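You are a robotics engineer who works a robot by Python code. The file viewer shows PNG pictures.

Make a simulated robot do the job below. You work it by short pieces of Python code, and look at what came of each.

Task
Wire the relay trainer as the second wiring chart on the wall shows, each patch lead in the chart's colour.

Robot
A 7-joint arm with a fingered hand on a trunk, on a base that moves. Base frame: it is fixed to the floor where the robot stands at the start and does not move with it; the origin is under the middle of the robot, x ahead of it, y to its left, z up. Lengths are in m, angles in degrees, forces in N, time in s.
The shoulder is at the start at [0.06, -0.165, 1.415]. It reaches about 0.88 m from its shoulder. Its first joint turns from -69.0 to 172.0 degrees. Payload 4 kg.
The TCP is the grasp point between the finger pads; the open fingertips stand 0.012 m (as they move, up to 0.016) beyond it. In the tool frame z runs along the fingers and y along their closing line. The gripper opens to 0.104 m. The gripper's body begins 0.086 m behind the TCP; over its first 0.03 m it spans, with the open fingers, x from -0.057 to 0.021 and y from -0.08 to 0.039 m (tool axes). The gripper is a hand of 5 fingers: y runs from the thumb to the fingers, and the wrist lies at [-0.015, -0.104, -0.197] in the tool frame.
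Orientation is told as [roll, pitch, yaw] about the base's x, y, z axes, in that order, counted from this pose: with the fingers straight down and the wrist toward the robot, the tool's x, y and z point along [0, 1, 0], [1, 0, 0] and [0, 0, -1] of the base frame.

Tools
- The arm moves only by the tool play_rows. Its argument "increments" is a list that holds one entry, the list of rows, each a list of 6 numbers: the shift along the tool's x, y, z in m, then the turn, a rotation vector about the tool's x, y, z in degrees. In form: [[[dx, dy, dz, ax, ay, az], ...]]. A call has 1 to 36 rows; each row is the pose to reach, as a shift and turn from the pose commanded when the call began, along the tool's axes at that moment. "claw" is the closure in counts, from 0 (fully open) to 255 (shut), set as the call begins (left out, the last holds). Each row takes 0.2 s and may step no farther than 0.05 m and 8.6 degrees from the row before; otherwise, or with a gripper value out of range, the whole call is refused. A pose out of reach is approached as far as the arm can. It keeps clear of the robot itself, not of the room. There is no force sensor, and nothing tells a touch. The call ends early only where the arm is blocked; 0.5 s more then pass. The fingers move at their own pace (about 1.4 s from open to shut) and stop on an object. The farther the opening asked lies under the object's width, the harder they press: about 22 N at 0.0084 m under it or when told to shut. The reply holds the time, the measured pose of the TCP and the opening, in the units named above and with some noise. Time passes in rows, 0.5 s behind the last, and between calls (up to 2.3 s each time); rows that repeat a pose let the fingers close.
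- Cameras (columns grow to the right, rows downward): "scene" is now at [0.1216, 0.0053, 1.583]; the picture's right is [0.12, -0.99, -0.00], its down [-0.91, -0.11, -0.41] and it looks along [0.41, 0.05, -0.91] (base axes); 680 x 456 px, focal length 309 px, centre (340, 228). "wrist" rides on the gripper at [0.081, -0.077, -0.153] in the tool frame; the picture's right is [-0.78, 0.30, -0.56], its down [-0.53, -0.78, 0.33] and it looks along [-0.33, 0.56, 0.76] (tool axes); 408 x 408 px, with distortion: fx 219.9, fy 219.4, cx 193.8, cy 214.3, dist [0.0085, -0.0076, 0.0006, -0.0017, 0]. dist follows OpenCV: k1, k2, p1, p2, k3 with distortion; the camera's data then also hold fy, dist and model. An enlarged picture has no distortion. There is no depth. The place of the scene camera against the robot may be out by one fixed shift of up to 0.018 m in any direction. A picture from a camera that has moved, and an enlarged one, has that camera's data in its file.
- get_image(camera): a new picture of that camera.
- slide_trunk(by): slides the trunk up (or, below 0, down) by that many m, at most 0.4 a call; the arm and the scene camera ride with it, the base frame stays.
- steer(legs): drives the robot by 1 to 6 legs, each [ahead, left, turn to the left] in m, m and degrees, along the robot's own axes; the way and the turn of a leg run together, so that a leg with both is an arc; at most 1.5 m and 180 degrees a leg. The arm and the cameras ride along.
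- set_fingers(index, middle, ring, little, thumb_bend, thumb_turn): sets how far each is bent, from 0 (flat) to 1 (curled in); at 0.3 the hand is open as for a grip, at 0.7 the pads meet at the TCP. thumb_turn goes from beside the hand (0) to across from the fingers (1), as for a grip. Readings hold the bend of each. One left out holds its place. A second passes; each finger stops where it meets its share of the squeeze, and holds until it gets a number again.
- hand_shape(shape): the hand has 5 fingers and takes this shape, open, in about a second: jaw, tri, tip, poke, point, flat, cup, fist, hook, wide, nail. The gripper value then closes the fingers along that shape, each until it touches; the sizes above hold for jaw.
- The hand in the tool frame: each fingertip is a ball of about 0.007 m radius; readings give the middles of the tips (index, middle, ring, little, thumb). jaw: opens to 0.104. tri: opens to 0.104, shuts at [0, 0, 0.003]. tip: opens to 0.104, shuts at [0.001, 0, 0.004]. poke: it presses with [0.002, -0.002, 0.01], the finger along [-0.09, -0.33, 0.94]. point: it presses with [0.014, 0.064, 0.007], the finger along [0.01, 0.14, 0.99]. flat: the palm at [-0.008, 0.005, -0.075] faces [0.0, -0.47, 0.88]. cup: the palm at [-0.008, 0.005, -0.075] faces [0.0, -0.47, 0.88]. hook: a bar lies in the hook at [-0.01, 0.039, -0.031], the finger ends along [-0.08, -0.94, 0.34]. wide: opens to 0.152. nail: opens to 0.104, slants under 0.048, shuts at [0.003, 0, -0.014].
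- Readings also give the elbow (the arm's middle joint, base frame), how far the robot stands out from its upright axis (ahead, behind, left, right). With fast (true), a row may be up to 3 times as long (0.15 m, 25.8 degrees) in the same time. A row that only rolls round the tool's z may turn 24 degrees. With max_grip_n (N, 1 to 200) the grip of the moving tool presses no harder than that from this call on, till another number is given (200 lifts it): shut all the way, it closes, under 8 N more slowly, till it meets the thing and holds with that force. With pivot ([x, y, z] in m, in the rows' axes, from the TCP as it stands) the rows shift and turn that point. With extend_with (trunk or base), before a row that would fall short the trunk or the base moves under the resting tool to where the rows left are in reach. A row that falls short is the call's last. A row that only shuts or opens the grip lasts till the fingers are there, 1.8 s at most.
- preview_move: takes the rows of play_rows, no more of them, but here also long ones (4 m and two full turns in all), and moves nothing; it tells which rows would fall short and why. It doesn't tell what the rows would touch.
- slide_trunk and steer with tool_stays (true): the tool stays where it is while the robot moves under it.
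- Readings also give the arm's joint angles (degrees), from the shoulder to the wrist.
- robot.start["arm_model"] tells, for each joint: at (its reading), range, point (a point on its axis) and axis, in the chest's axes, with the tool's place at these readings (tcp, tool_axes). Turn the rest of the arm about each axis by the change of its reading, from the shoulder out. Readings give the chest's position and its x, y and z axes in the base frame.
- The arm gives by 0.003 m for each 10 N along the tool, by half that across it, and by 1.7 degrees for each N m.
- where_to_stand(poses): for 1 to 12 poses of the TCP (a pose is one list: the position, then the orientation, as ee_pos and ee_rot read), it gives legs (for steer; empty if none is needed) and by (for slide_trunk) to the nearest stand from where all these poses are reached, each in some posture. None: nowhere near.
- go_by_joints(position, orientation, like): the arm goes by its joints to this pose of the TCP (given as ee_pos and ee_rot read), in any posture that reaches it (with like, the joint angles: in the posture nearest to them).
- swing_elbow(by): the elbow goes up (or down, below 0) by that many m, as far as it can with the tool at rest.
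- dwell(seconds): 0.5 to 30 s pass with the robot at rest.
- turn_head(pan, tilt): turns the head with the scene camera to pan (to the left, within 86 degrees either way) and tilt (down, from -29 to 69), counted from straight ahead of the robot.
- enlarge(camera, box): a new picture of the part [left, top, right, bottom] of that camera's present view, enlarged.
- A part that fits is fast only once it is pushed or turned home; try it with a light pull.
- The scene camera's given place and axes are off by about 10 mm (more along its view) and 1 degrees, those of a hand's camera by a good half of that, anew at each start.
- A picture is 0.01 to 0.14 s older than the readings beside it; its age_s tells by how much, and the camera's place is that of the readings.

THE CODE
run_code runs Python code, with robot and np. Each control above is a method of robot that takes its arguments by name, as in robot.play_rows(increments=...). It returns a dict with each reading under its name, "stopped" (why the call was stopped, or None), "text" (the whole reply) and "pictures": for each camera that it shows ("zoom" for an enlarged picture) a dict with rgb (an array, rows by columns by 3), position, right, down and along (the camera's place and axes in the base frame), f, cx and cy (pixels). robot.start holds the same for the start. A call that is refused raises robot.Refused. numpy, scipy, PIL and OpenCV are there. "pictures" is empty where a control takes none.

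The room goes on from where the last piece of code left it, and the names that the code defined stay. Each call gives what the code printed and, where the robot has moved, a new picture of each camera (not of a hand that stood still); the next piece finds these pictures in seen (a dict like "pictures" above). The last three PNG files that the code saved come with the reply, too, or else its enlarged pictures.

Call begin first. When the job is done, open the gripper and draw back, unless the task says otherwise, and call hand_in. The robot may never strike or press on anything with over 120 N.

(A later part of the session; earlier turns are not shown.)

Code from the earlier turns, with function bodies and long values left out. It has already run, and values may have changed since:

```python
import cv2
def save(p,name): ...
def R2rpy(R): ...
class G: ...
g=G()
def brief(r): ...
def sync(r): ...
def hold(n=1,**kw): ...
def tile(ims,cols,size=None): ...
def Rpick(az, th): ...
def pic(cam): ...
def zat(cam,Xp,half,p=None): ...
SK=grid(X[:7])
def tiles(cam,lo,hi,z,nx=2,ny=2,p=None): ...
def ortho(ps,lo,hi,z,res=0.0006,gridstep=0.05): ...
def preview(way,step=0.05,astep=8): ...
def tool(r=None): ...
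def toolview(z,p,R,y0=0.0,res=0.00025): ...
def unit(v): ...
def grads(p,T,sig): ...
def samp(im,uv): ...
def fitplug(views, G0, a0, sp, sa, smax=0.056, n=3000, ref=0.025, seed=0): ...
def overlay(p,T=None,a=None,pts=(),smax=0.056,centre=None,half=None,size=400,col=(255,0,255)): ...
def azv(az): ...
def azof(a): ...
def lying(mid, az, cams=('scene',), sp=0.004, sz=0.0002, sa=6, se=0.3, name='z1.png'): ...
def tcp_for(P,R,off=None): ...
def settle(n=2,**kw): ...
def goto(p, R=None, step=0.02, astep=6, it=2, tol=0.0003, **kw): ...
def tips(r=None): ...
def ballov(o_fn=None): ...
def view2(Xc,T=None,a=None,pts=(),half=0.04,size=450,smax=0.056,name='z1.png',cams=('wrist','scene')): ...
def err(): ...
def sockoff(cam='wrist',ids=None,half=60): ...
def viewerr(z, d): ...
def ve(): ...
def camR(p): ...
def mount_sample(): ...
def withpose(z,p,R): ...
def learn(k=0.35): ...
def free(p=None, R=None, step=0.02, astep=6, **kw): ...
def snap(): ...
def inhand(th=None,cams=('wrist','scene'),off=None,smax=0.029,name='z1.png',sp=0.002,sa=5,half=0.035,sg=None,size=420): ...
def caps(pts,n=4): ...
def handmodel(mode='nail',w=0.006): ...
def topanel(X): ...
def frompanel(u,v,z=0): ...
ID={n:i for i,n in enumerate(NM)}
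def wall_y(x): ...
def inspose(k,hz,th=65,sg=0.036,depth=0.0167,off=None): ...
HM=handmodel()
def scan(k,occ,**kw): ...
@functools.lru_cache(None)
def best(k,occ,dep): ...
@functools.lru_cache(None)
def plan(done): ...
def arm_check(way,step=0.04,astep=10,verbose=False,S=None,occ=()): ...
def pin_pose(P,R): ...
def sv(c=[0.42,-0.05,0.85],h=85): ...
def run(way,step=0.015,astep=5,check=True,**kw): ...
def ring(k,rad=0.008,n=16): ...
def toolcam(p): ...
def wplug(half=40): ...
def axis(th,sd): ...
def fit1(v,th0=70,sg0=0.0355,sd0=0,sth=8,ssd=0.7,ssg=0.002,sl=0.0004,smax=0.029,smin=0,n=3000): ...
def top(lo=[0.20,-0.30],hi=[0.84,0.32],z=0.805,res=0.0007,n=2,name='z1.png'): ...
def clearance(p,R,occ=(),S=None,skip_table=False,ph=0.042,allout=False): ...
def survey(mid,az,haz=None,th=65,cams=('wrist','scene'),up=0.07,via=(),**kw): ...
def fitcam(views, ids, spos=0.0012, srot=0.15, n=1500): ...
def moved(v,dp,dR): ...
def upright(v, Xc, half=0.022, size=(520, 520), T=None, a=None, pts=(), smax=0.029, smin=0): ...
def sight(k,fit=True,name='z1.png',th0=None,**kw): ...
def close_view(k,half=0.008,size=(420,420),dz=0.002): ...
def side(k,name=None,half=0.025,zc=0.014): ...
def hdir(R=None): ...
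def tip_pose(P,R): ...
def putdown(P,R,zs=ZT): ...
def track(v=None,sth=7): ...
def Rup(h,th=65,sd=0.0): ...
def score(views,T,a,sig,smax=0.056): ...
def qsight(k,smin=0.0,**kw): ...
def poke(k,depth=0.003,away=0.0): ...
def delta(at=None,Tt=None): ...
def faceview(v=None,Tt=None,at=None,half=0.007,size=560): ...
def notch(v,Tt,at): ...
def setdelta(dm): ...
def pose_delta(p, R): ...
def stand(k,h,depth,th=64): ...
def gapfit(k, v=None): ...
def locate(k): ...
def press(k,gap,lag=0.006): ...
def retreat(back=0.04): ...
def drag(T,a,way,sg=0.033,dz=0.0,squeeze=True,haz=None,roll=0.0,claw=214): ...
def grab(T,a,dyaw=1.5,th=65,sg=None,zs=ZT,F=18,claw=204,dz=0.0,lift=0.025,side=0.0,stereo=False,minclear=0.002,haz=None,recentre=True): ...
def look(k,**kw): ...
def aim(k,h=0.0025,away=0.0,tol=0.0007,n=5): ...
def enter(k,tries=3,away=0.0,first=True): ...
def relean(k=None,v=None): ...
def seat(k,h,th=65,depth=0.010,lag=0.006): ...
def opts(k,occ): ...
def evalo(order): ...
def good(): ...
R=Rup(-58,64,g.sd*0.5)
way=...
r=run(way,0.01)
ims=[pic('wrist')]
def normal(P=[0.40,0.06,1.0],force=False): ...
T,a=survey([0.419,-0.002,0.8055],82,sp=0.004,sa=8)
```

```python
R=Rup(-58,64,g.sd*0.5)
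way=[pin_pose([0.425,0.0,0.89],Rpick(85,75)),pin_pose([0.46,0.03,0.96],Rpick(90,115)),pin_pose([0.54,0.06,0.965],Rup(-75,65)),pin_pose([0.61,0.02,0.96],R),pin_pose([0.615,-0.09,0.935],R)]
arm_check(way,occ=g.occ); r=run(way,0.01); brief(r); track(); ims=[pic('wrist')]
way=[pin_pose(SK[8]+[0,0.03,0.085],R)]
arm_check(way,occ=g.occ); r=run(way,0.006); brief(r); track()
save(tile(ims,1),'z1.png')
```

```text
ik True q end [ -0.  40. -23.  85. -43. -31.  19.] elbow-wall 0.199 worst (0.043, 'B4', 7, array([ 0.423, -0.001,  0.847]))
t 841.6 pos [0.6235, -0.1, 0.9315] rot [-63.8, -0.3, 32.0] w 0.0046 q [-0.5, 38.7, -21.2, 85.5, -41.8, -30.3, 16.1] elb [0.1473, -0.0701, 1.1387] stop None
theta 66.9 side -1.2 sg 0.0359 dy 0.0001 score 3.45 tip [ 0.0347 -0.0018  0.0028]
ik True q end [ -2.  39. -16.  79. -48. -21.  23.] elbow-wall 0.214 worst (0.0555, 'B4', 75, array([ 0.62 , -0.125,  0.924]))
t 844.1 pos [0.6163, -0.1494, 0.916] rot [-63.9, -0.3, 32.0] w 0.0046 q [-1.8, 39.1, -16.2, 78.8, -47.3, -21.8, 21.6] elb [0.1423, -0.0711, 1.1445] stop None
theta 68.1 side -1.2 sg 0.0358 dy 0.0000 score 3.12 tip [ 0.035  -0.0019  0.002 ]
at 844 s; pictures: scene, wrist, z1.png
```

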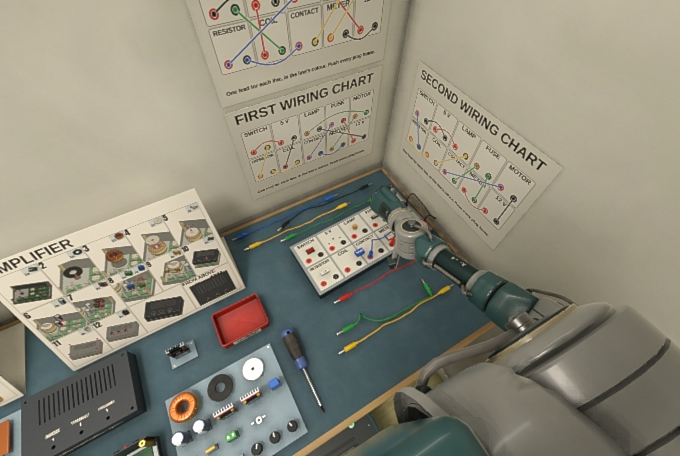

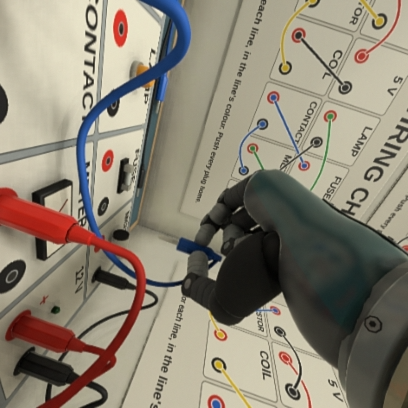

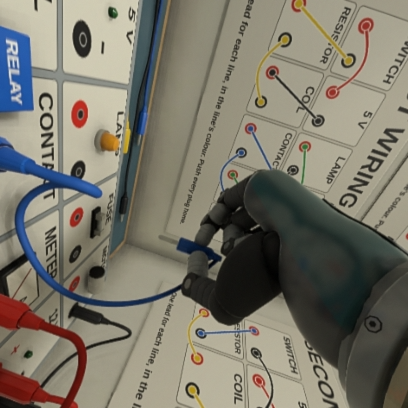

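```python
way=[pin_pose(SK[8]+[0,0.0,0.068],R),pin_pose(SK[8]+[0,0,0.054],R)]
arm_check(way,occ=g.occ); r=run(way,0.005); brief(r); track()
look('T8'); print(g.log); save(tile([g.im,cv2.resize(g.face,(520,520))],2),'z1.png')
```

```text
ik True q end [ -0.  31.  -5.  68. -67.  -9.  31.] elbow-wall 0.229 worst (0.0257, 'B8', 19, array([ 0.616, -0.179,  0.885]))
t 846.8 pos [0.6161, -0.1801, 0.8834] rot [-63.9, -0.4, 32.1] w 0.0046 q [-0.3, 31.6, -5.9, 67.6, -65.7, -9.9, 30.2] elb [0.1509, -0.0368, 1.1184] stop None
theta 68.8 side -1.4 sg 0.0358 dy -0.0000 score 3.70 tip [ 0.0351 -0.0021  0.0016]
  T8 tip: away 0.7 right 2.0 up 16.3 | th 68.7 sg 35.7 | tilt away -4.8 right -1.2 | lag -1.5 |  3.76
     lean: model 2.1 seen 1.4 -> th 67.9 sd -1.0 away 1.2
theta 68.7 side -1.4 sg 0.0357 dy 0.0001 score 3.76 tip [ 0.035  -0.002   0.0017]
cam corr [ 0.3 -1.4  1.3] [0.09 0.11 0.15] {'T8': 0.64, 'B7': 0.63, 'T5': 0.8, 'T6': 0.28}
tip-socket mm: away 0.7 right 2.0 up 16.3 | tilt of pin: away -4.8 right -1.2 | tool vs cmd [ 0.6 -0.8 -1.5] cam height 0.042
at 847 s; pictures: scene, wrist, z1.png
```

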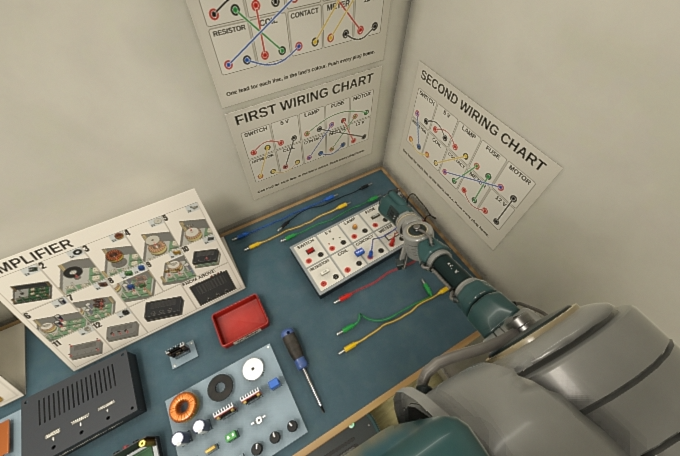

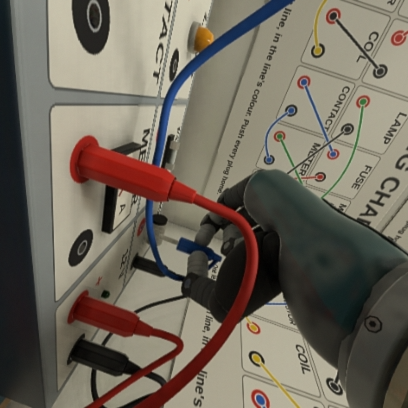

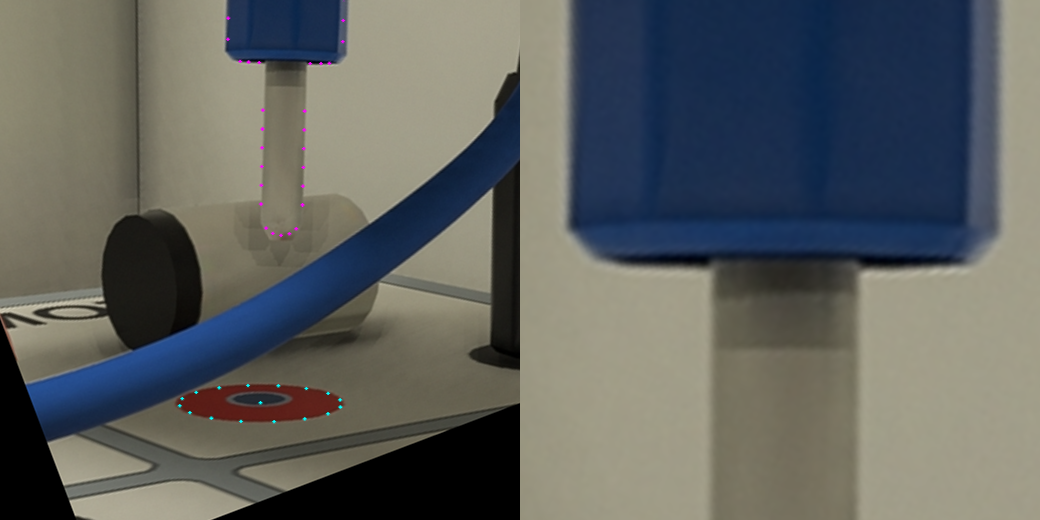

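```python
ok=enter('T8',1); save(tile(g.ims+[cv2.resize(g.im,(330,330))],4),'z2.png'); print(g.log)
```

```text
T8 tip: away 0.9 right 2.0 up 16.3 | th 68.4 sg 35.8 | tilt away -4.5 right -1.2 | lag -1.5 |  3.78
     lean: model 1.8 seen 1.2 -> th 67.8 sd -1.0 away 1.3
  T8 tip: away -1.7 right 0.1 up 9.9 | th 68.7 sg 35.8 | tilt away -4.7 right -1.2 | lag 0.4 |  3.59
     lean: model 2.0 seen 1.2 -> th 67.9 sd -1.0 away -1.2
  T8 tip: away -1.0 right -0.5 up 2.3 | th 70.1 sg 35.5 | tilt away -6.1 right -1.7 | lag -0.2 |  3.50
     lean: model 3.5 seen 1.2 -> th 68.1 sd -0.4 away 0.4
  T8 tip: away 0.4 right 0.0 up -2.5 | th 68.4 sg 35.7 | tilt away -4.3 right -1.6 | lag 0.0 |  3.88
IN
     lean: model 1.6 seen 1.6 -> th 68.4 sd -0.8 away 0.4
theta 68.4 side -0.8 sg 0.0357 dy 0.0000 score 3.88 tip [ 0.0349 -0.0017  0.0018]
cam corr [ 0.9 -0.3  0.4] [0.09 0.14 0.15] {'T8': 0.2, 'B5': 0.58, 'T5': 0.78, 'B7': 0.69, 'T6': 0.33}
tip-socket mm: away 0.4 right 0.0 up -2.5 | tilt of pin: away -4.3 right -1.6 | tool vs cmd [ 0.3 -0.8  0. ] cam height 0.023
at 851 s; pictures: scene, wrist, z2.png
```

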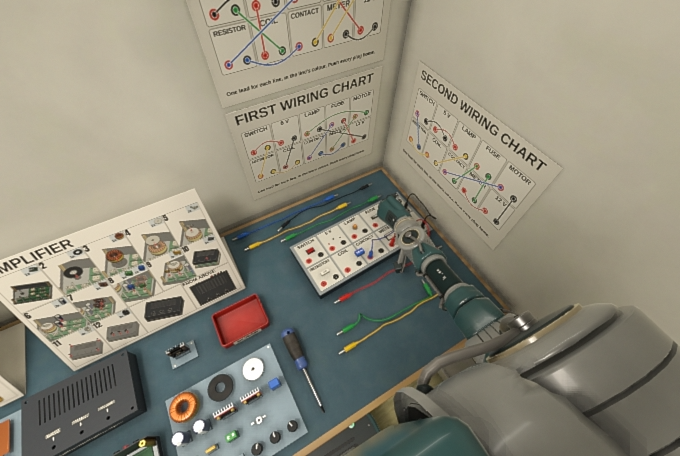

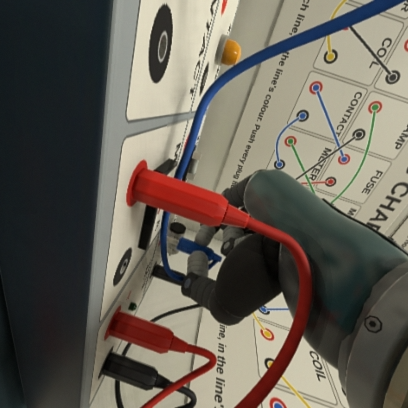

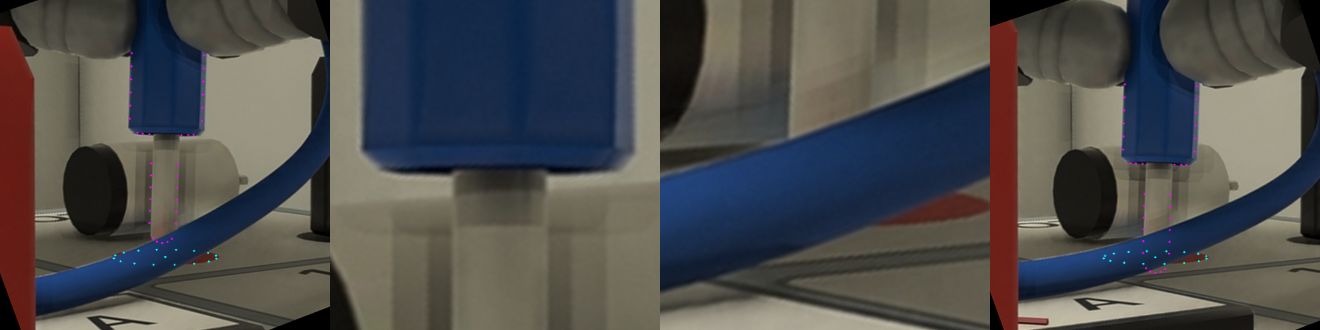

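```python
seat('T8',-58,th=64,depth=0.0095)
```

```text
clear [('motor', 11, 0), ('B8', 13, 19), ('B6', 20, 27), ('fuse', 20, 6)]
  T8 tip: away -0.8 right -0.0 up -3.8 | th 66.3 sg 35.7 | tilt away -1.9 right -0.8 | lag 0.7 |  3.90
  T8 tip: away 0.9 right -0.3 up -7.7 | th 65.7 sg 34.4 | tilt away -1.3 right -1.1 | lag 2.0 |  3.71
  gap 9.0
  press start offset [0.8 0.4 0.4]
  pressed (array([ 1. , -1.1,  6.2]), array([ 0.2, -0.5,  0.2]))
at 867 s; pictures: scene, wrist, z1.png
```

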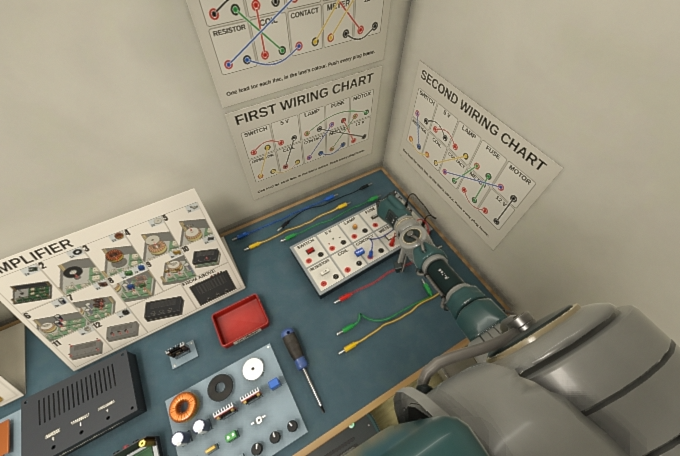

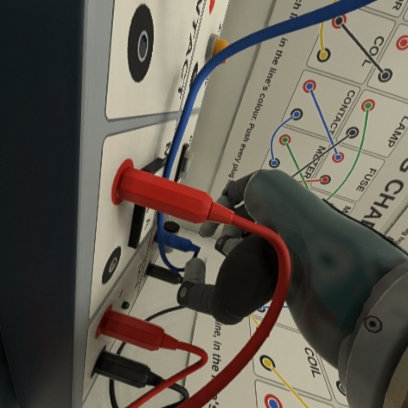

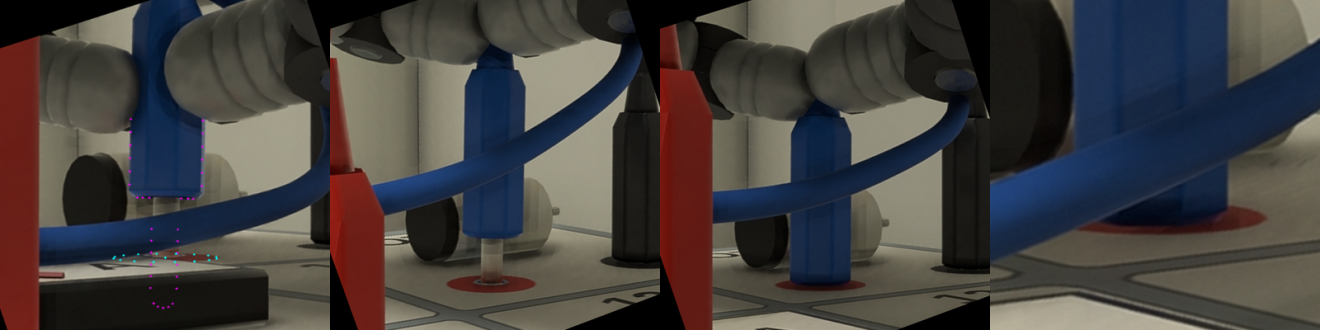

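```python
free(g.p-hdir()*0.025+[0,0,0.008],step=0.008); w1=pic('wrist')
free(g.p-hdir()*0.02+[0,0,0.07],step=0.012)
way=[pin_pose([0.47,-0.02,0.98],Rpick(90,110)),pin_pose([0.40,-0.02,0.96],Rpick(70,75))]; arm_check(way,occ=g.occ); r=run(way,0.025); brief(r)
a1=zat('wrist',[0.56,-0.12,0.85],100)
way=[pin_pose([0.36,0.10,0.93],Rpick(90,85))]; r=run(way,0.025)
save(tile([zat('scene',[0.56,-0.12,0.85],42),cv2.resize(a1['rgb'],(456,456))],2),'z1.png')
```

```text
ik True q end [-43.  40.  14. 120.  28. -40.  40.] elbow-wall 0.179 worst (0.0748, 'B6', 12, array([ 0.552, -0.102,  0.954]))
t 877.1 pos [0.4014, -0.0178, 0.9452] rot [14.9, -0.1, -20.3] w 0.0218 q [-42.0, 38.1, 13.8, 120.6, 27.7, -41.7, 39.3] elb [-0.0316, -0.0742, 1.2008] stop None
at 879 s; pictures: scene, wrist, z1.png
```

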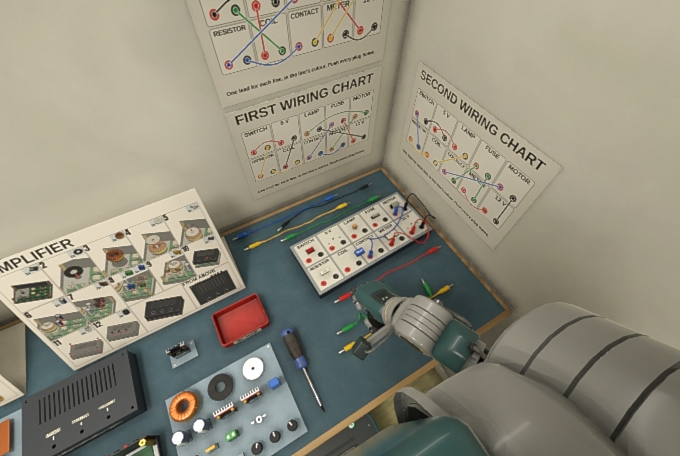

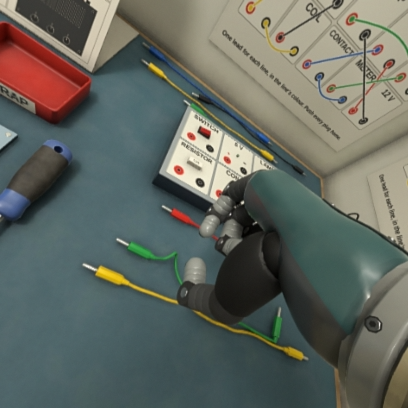

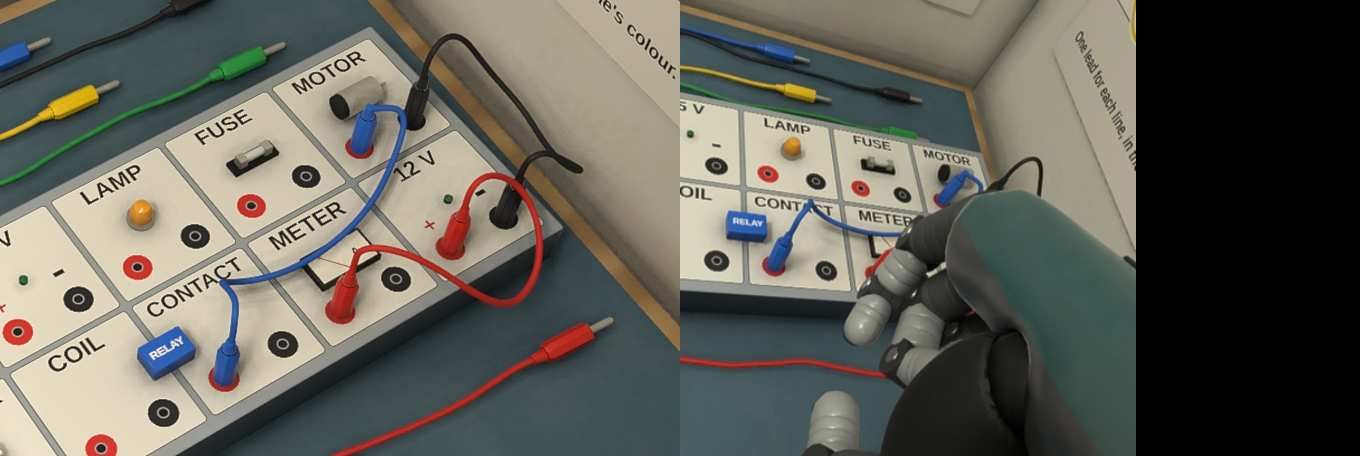

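```python
T,a=survey([0.380,0.127,0.8055],90,th=80,sp=0.003,cams=('wrist',),sz=0.0001)
ims=drag(T,a,[([0.402,0.137],90)],dz=0.0005)
save(tile(ims,2),'z2.png')
robot.hand_shape(shape='nail')
T,a=survey([0.402,0.140,0.8055],90,sp=0.004,sa=10,cams=('wrist',),sz=0.0001)
```

```text
ik True q end [-39.  35.  -6. 114.  16. -31.  28.] elbow-wall 0.234 worst (0.0662, 'table', 0, array([0.356, 0.082, 0.861]))
t 880.4 pos [0.3549, 0.0825, 0.8615] rot [9.9, 0.0, 0.1] w 0.0218 q [-38.7, 35.0, -6.2, 114.2, 15.9, -31.8, 27.9] elb [-0.0252, -0.0548, 1.1822] stop None
tip [0.3806 0.1589 0.8056] pinch [0.381  0.1229 0.8055] az 90.6 el 0.0 [3.61]
clear [('box', 57, 7), ('res', 104, 7), ('driver', 112, 6), ('B4', 132, 46)]
(array([-0.5,  0.5,  0.4]), array([-0. ,  0.2,  0.2]))
0.0096
(array([-1.5,  1.1,  0.9]), array([-0.1,  0.1,  0.2])) 0.0098
ik True q end [-32.  46. -14. 107.  42. -19.  24.] elbow-wall 0.187 worst (0.0605, 'box', 5, array([0.394, 0.124, 0.857]))
t 897.6 pos [0.3754, 0.0994, 0.8598] rot [24.9, 0.2, 0.0] w 0.0205 q [-32.3, 44.9, -14.0, 107.0, 39.8, -19.6, 25.3] elb [0.0149, -0.1019, 1.1961] stop None
tip [0.4045 0.1641 0.8055] pinch [0.3954 0.1292 0.8055] az 75.4 el -0.0 [3.55]
at 898 s; pictures: scene, wrist, z2.png, z1.png
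```

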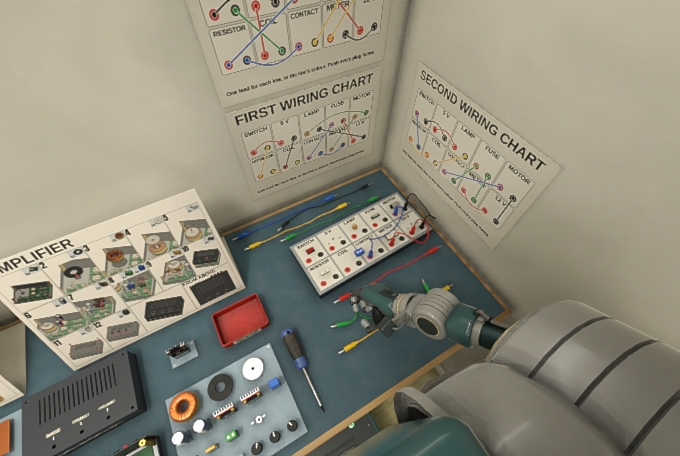

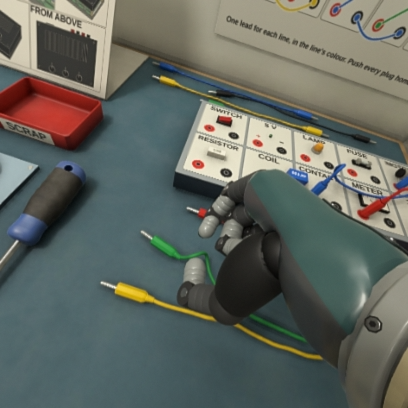

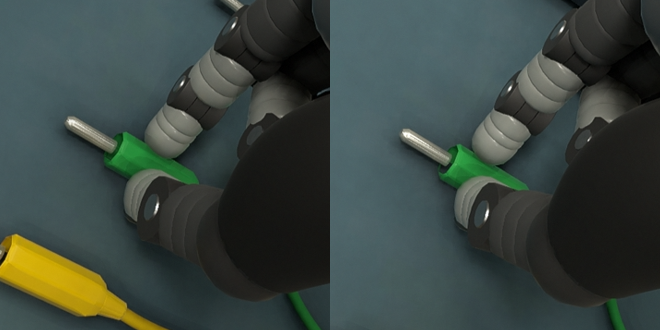

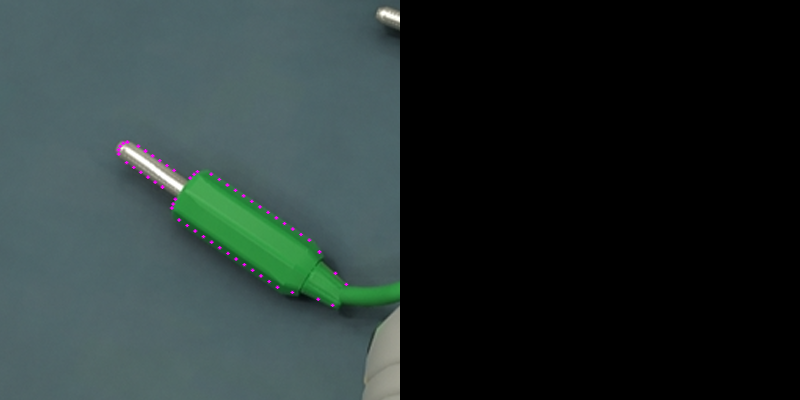

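```python
grab(T,a,dyaw=3,claw=209)
def land(x,y,h=-60,tow=0.19):
    # from a dangling lead: the free plug touches down near (x,y) and is towed to the right
    R=Rup(h,65,g.sd*0.5)
    way=[pin_pose([x,y-0.01,1.01],R),pin_pose([x,y-0.05,0.985],R),pin_pose([x,y-0.10,0.955],R),pin_pose([x,y-0.155,0.925],R),pin_pose([x,y-tow,0.91],R)]
    r=run(way,0.008); brief(r); track()
    save(zat('scene',[x,y-0.04,0.82],55),'z2.png')
if good():
    R=Rup(-60,65,g.sd*0.5)
    way=[pin_pose([0.395,0.10,0.90],Rpick(85,75)),pin_pose([0.40,0.02,1.0],Rpick(90,115)),pin_pose([0.40,-0.02,1.065],R),pin_pose([0.405,0.07,1.055],R)]
    arm_check(way,occ=g.occ); r=run(way,0.012); brief(r)
    r=robot.dwell(seconds=5); g.r=r
    land(0.405,0.06,tow=0.20)
```

```text
clear [('box', 32, 7), ('res', 79, 7), ('driver', 106, 15), ('B4', 110, 46)]
recentre [ 0.9 -5.7  0. ] az 60.8 [1.79]
down (array([1.5, 1.1, 1. ]), array([ 0.1, -0.1,  0.1]))
shut (array([ 0.6, -0.1, -0.8]), array([ 0.2, -0.1,  0.1])) 0.0034
width 0.0 [0.0033, 0.0028, -0.0133] [0.0015, -0.0061, -0.0159]
theta 64.4 side -4.4 sg 0.0386 dy -0.0007 score 0.15 tip [ 0.0364 -0.0048  0.0054]
hold: width 0.0 tips gap 0.0089 lean seen None model -1.4
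at 908 s; pictures: scene, wrist, z1.png
```

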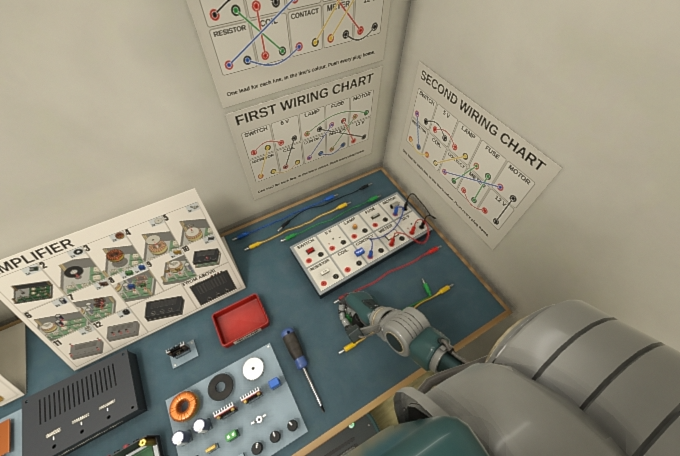

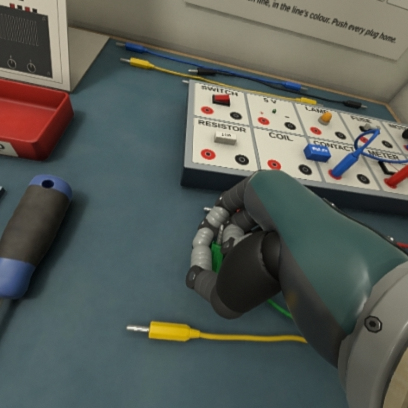

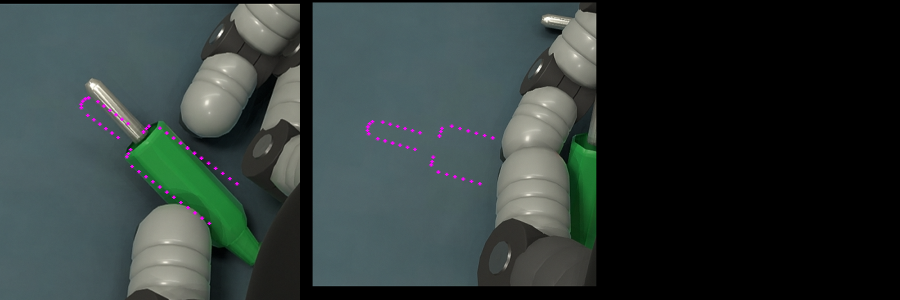

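```python
free(g.p+[0,0,0.05],claw=204)
r=run([pin_pose([0.36,-0.02,0.90],Rpick(90,70))],0.025)
save(tile([top([0.28,0.02],[0.50,0.24],res=0.0005,n=1,name=None),zat('wrist',[0.39,0.11,0.805],70)['rgb']],2),'z1.png')
```

```text
at 912 s; pictures: scene, wrist, z1.png
```

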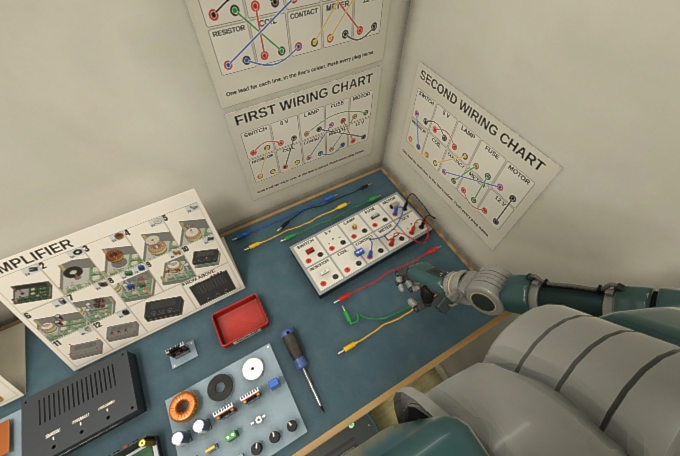

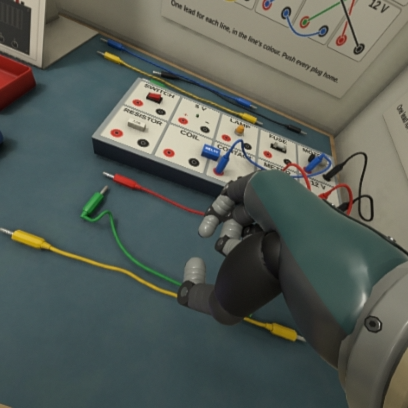

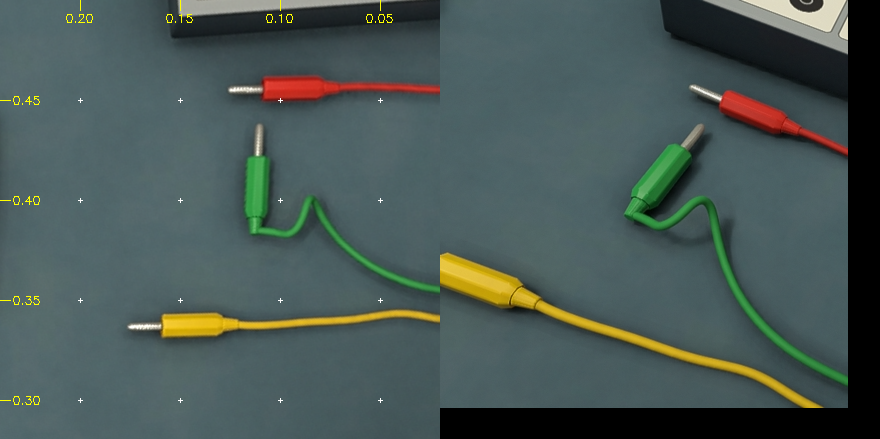

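```python
r=run([pin_pose([0.30,0.02,0.92],Rpick(90,85))],0.025)
Ty,ay=lying([0.346,-0.160,0.8055],-88,('scene',),sp=0.003,name=None); ov=g.ov
ims=drag(Ty,ay,[([0.305,-0.158],90)],haz=90,dz=0.001,squeeze=False,sg=0.032)
robot.hand_shape(shape='nail')
T,a=survey([0.372,-0.120,0.8055],0,sp=0.004,sa=8,cams=('wrist',),sz=0.0001,via=[pin_pose([0.33,-0.10,0.90],Rpick(50,80))])
save(tile(ov+ims+g.ov,4,(330,330)),'z1.png')
```

```text
tip [ 0.3463 -0.1903  0.8055] pinch [ 0.3455 -0.1543  0.8055] az -88.8 el 0.0 [4.3]
clear [('wall', 51, 69), ('box', 113, 7), ('B8', 133, 7), ('B6', 136, 9)]
(array([ 0.8, -0.8,  1. ]), array([-0.2,  0.1, -0.1]))
(array([1.3, 1.9, 0.6]), array([-0.2,  0.1, -0.1])) 0.0144
ik True q end [-22. -20.  43. 110. -13. -39.  59.] elbow-wall 0.160 worst (0.0663, 'table', 0, array([ 0.33 , -0.096,  0.861]))
t 933.4 pos [0.33, -0.0942, 0.8632] rot [24.9, 0.3, -90.2] w 0.0218 q [-33.7, -3.9, 26.0, 110.6, -21.9, -45.7, 88.8] elb [-0.0386, 0.1557, 1.1174] stop None
tip [ 0.4027 -0.1247  0.8055] pinch [ 0.3674 -0.1175  0.8055] az -11.5 el 0.0 [3.49]
at 933 s; pictures: scene, wrist, z1.png
```

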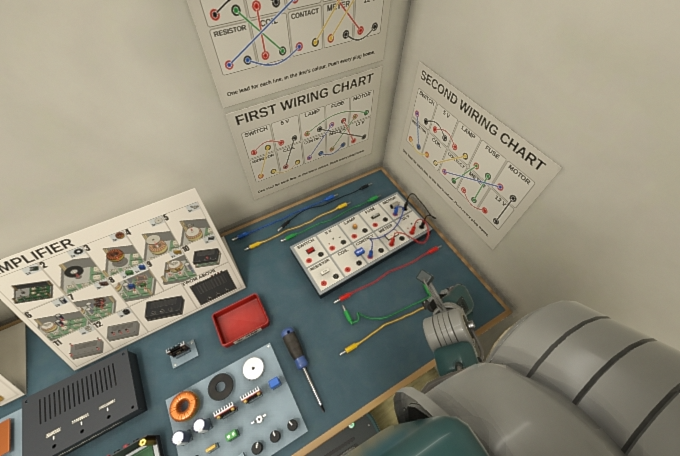

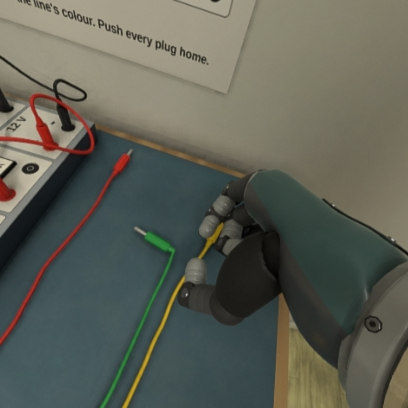

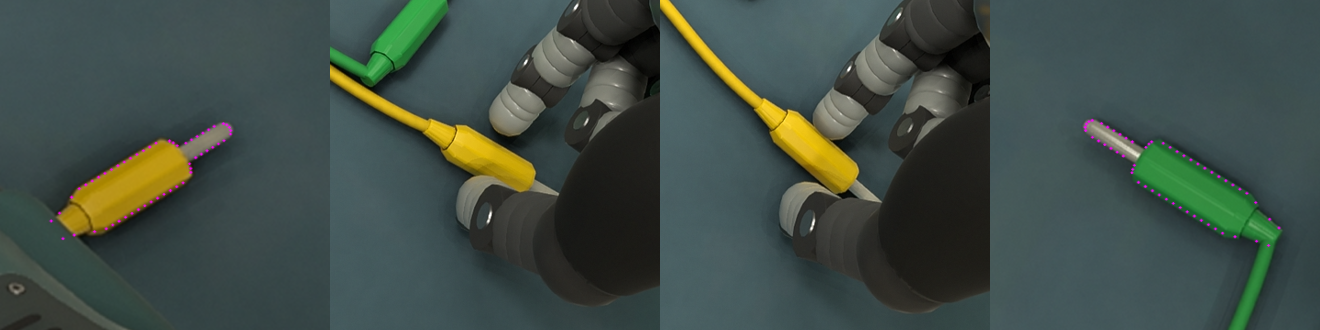

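```python
grab(T,a,dyaw=3); print(good())
```

```text
clear [('wall', 107, 7), ('box', 118, 15), ('B6', 138, 13), ('B4', 139, 75)]
recentre [-0.9 -1.5  0. ] az -11.3 [3.81]
down (array([-0.1, -0.2,  1.3]), array([ 0.2, -0. , -0.1]))
shut (array([-0.1, -0.5,  1.6]), array([ 0.2, -0. , -0.1])) 0.0054
width 0.0026 [0.005, 0.0064, -0.0128] [0.0021, -0.0126, -0.0147]
theta 64.5 side -4.7 sg 0.0367 dy -0.0011 score 4.19 tip [ 0.0347 -0.0053  0.0044]
hold: width 0.0026 tips gap 0.0190 lean seen 5.349897511620161 model -0.6
True
at 944 s; pictures: scene, wrist, z1.png
```

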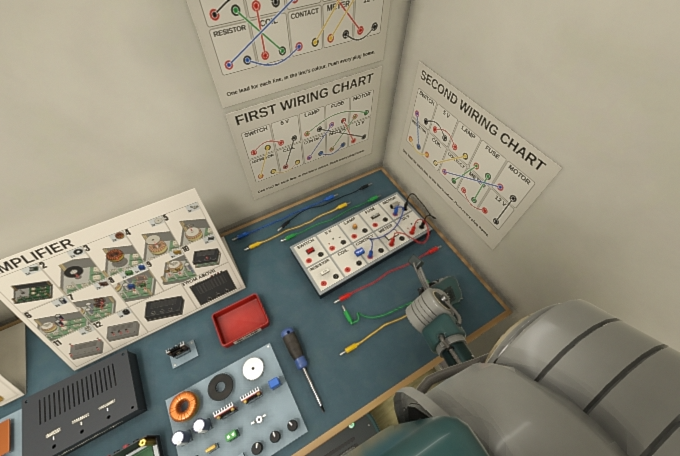

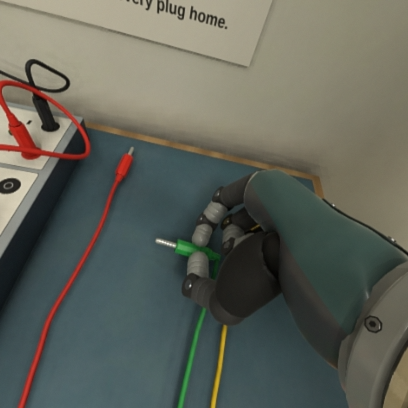

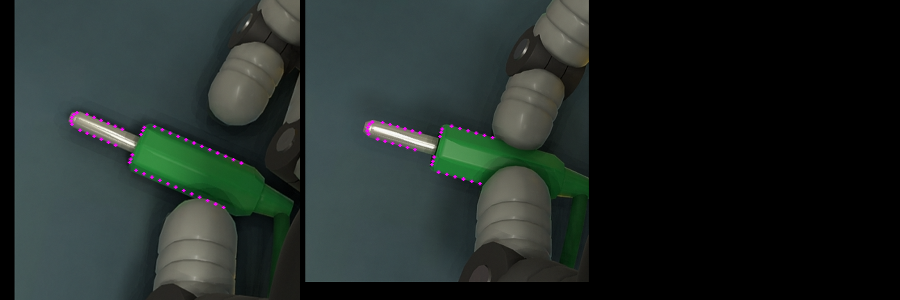

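```python
ims=[]
r=run([pin_pose([0.385,-0.08,0.88],Rpick(5,70)),pin_pose([0.385,-0.02,0.95],Rpick(50,75))],0.012,4); sv([0.39,0.0,0.88],85)
r=run([pin_pose([0.385,0.04,1.0],Rpick(90,85)),pin_pose([0.39,0.06,1.03],Rpick(90,115))],0.012,4); sv([0.39,0.04,0.92],85)
r=run([pin_pose([0.41,0.06,1.06],Rup(-60,65,g.sd*0.5))],0.012,4); brief(r)
r=robot.dwell(seconds=4); sv([0.41,0.05,0.95],110); track()
save(tile(ims,3,(450,450)),'z1.png')
```

```text
t 957.4 pos [0.418, 0.0486, 1.0569] rot [-65.1, -2.4, 30.0] w 0.0032 q [-13.1, 55.9, -50.7, 136.5, -52.8, -82.6, 23.0] elb [0.0973, -0.1356, 1.2119] stop None
theta 67.6 side -4.0 sg 0.0367 dy -0.0011 score 2.97 tip [ 0.0355 -0.0048  0.0026]
at 962 s; pictures: scene, wrist, z1.png
```

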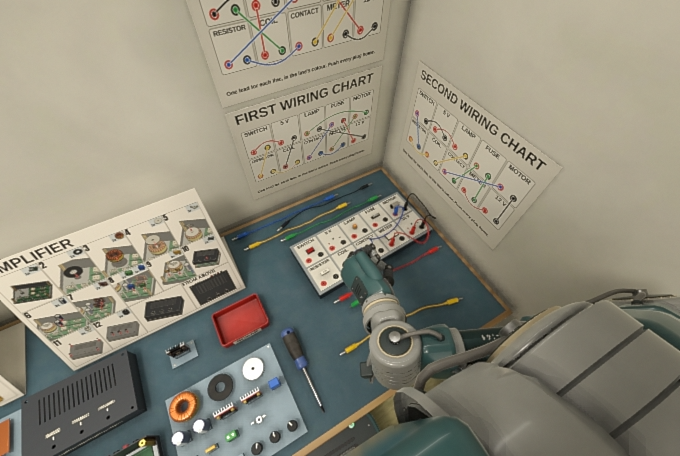

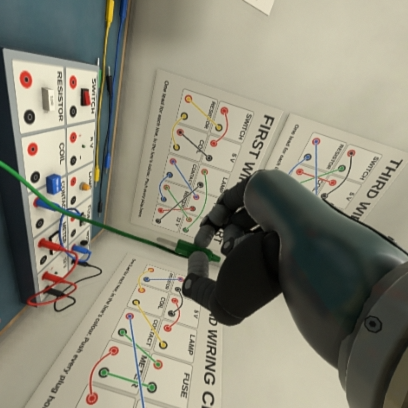

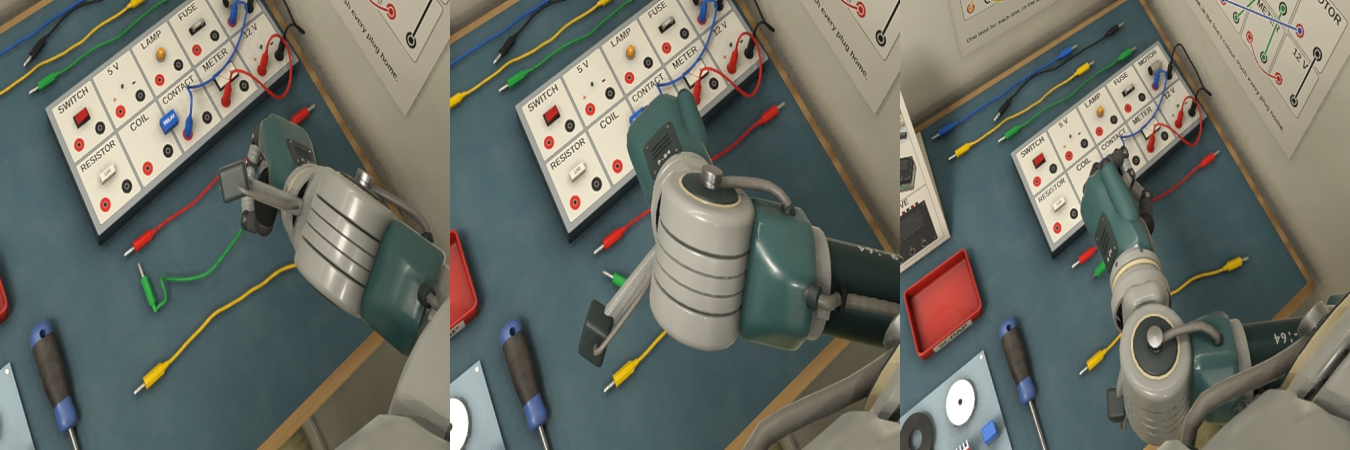

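```python
v=wplug(70); im1=v['rgb'] if isinstance(v,dict) else v
z=zat('scene',[0.42,0.08,0.82],45)
print(type(v),type(z))
save(tile([v,z],2,(600,600)),'z1.png')
```

```text
<class 'dict'> <class 'dict'>
at 962 s; pictures: z1.png
```

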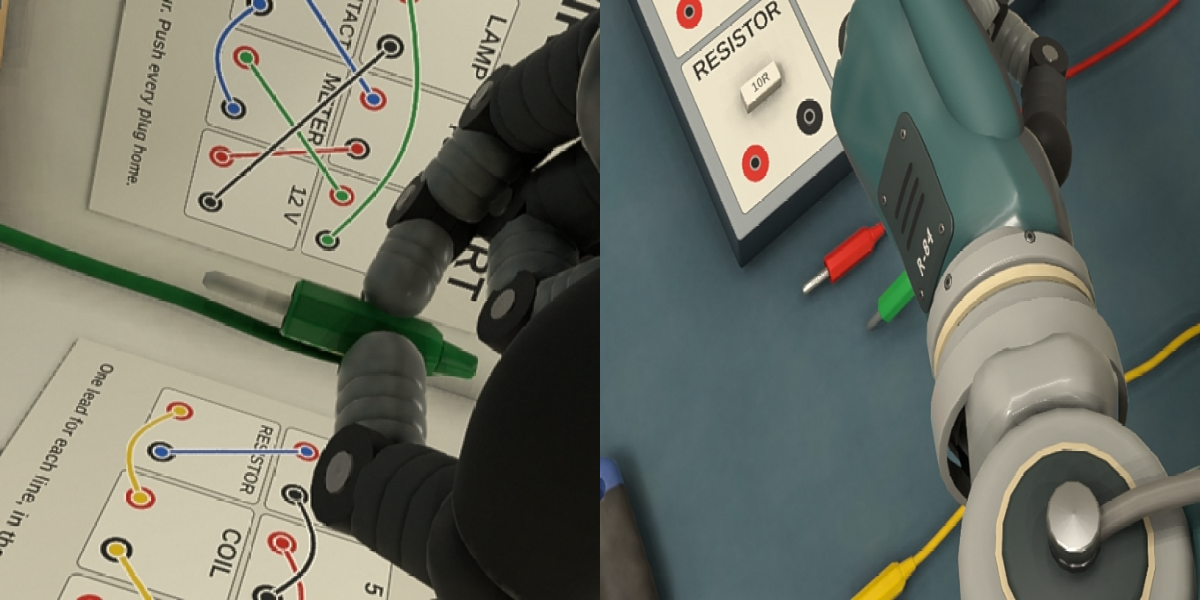

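```python
R=Rup(-60,65,g.sd*0.5)
r=run([pin_pose([0.41,0.06,1.085],R),pin_pose([0.408,0.02,1.085],R)],0.006); robot.dwell(seconds=4)
ims=[]; sv([0.41,0.03,0.85],60)
x,y,tow=0.408,0.02,0.18
way=[pin_pose([x,y-0.01,1.01],R),pin_pose([x,y-0.05,0.985],R),pin_pose([x,y-0.10,0.955],R),pin_pose([x,y-0.155,0.925],R),pin_pose([x,y-tow,0.91],R)]
print(arm_check(way,occ=g.occ)); print(SK[ID['B7']])
save(tile(ims,1,(600,600)),'z1.png')
```

```text
ik True q end [-19.  68. -47.  96. -66. -58.  73.] elbow-wall 0.112 worst (0.0743, 'table', 75, array([ 0.416, -0.172,  0.907]))
(True, np.float64(0.1124778014610765), (0.0743, 'table', 75, array([ 0.416, -0.172,  0.907])))
[ 0.5255 -0.1351  0.8343]
at 969 s; pictures: scene, wrist, z1.png
```

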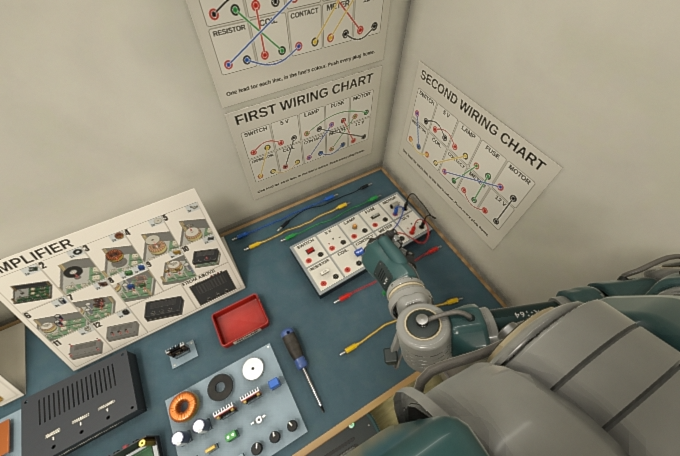

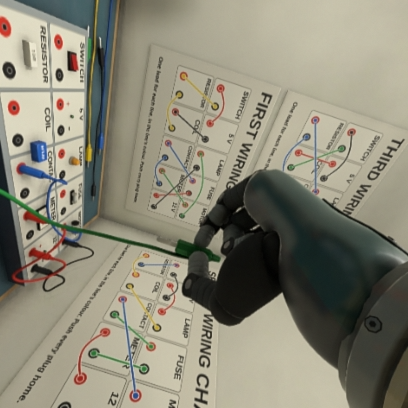

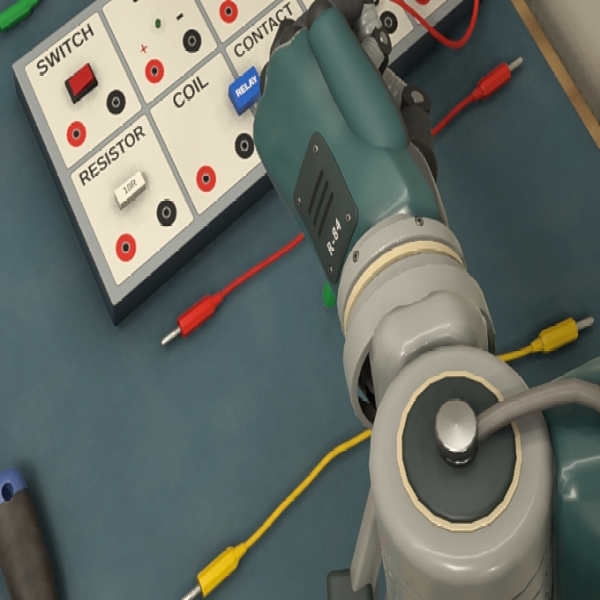

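```python
x,y,tow=0.405,0.01,0.175
way=[pin_pose([x,y,1.06],R),pin_pose([x,y-0.02,1.02],R),pin_pose([x,y-0.06,0.985],R),pin_pose([x,y-0.10,0.955],R),pin_pose([x,y-0.15,0.925],R),pin_pose([x,y-tow,0.91],R)]
r=run(way,0.008); brief(r); track()
save(zat('scene',[x,y-0.04,0.82],55),'z2.png')
```

```text
t 977.2 pos [0.4115, -0.1764, 0.9097] rot [-65.1, -2.4, 30.0] w 0.0032 q [-19.6, 68.6, -47.2, 95.7, -66.0, -58.6, 73.2] elb [0.0978, -0.1747, 1.2769] stop None
theta 68.9 side -4.4 sg 0.0365 dy -0.0013 score 4.36 tip [ 0.0356 -0.0053  0.0018]
at 977 s; pictures: scene, wrist, z2.png
```

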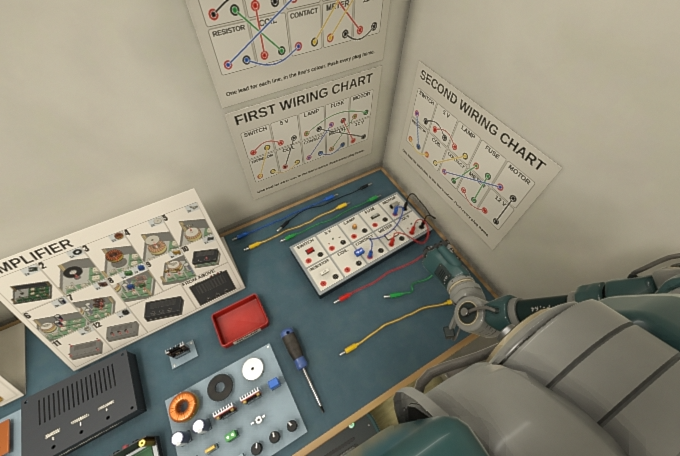

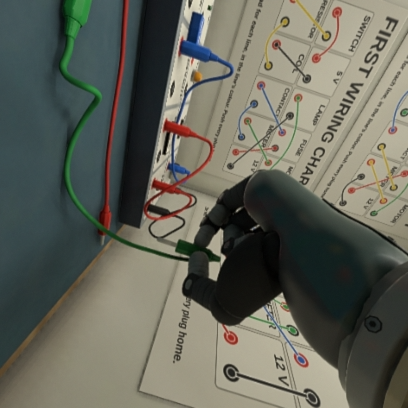

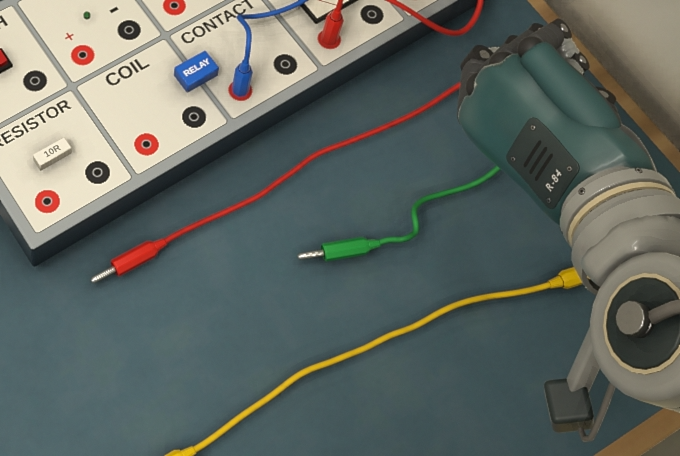

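```python
ims=[zat('scene',SK[ID['B7']]+[0,0,0.02],35), zat('wrist',SK[ID['B7']]+[0,0,0.02],70)]
save(tile(ims,2,(680,600)),'z1.png')
print(opts('B7',g.occ)); print(opts('T7',g.occ+['B7']))
for h in (-55,-70,-80):
    R=Rup(h,64,g.sd*0.5); print(h,clearance(*pin_pose(SK[ID['B7']]+[0,0,0.0265],R),g.occ,HM,True,allout=True))
```

```text
[(0.1, -70, 10, 23, 4), (np.float64(0.3), -65, 10, 25, 1), (np.float64(0.5), -75, 9, 20, 1), (np.float64(1.2), -60, 9, 28, -2), (np.float64(1.5), -80, 9, 17, -2), (np.float64(2.4), -85, 9, 14, -5), (np.float64(2.9), -90, 9, 10, -7), (np.float64(4.1), -55, 6, 29, -4), (np.float64(4.2), -95, 9, 6, -5), (np.float64(13.6), -50, 5, 31, -5), (np.float64(28.9), -45, 3, 32, -5), (np.float64(73.4), -40, 0, 32, -3), (np.float64(139.3), -35, -4, 99, -1), (np.float64(153.2), -5, -4, 33, -2), (np.float64(210.0), -10, -6, 75, -4), (np.float64(222.6), -30, -7, 99, -5), (np.float64(254.5), -15, -8, 99, -6), (np.float64(254.9), -25, -8, 99, -8), (np.float64(255.3), -20, -8, 99, -9), (np.float64(616.6), 0, -17, 32, -1), (np.float64(1486.9), 5, -31, 31, -4), (np.float64(2644.8), 10, -43, 30, -7)]
[(0.1, -70, 8, 38, 12), (0.1, -65, 9, 41, 8), (0.1, -60, 9, 27, 4), (np.float64(0.6), -55, 9, 13, 0), (np.float64(2.0), -35, 9, 23, -4), (np.float64(2.9), -30, 8, 11, -7), (np.float64(3.0), -40, 10, 9, -7), (np.float64(12.3), -15, 6, 5, -10), (np.float64(31.2), -10, 3, 17, -5), (np.float64(45.9), -25, 8, -1, -10), (np.float64(46.2), -50, 10, -1, -5), (np.float64(74.6), -5, -1, 16, -3), (np.float64(100.8), -45, 10, -6, -7), (np.float64(116.5), -20, 9, -7, -12), (139.1, -80, -4, 13, 7), (139.2, -90, -4, 82, 16), (139.2, -85, -4, 61, 12), (139.3, -95, -4, 81, 22), (np.float64(256.1), -75, -1, -11, 7), (np.float64(465.6), 0, -13, 1, -8), (np.float64(1342.8), 5, -27, -9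, -10), (np.float64(2264.2), 10, -40, 6, -8)]
-55 [('B6', 6, 29), ('meter', 10, 0), ('box', 17, 12), ('B8', 19, 12)]
-70 [('meter', 10, 0), ('B6', 10, 36), ('box', 17, 12), ('B8', 22, 12)]
-80 [('B6', 7, 36), ('meter', 10, 0), ('box', 17, 12), ('B8', 24, 12)]
at 977 s; pictures: z1.png
```

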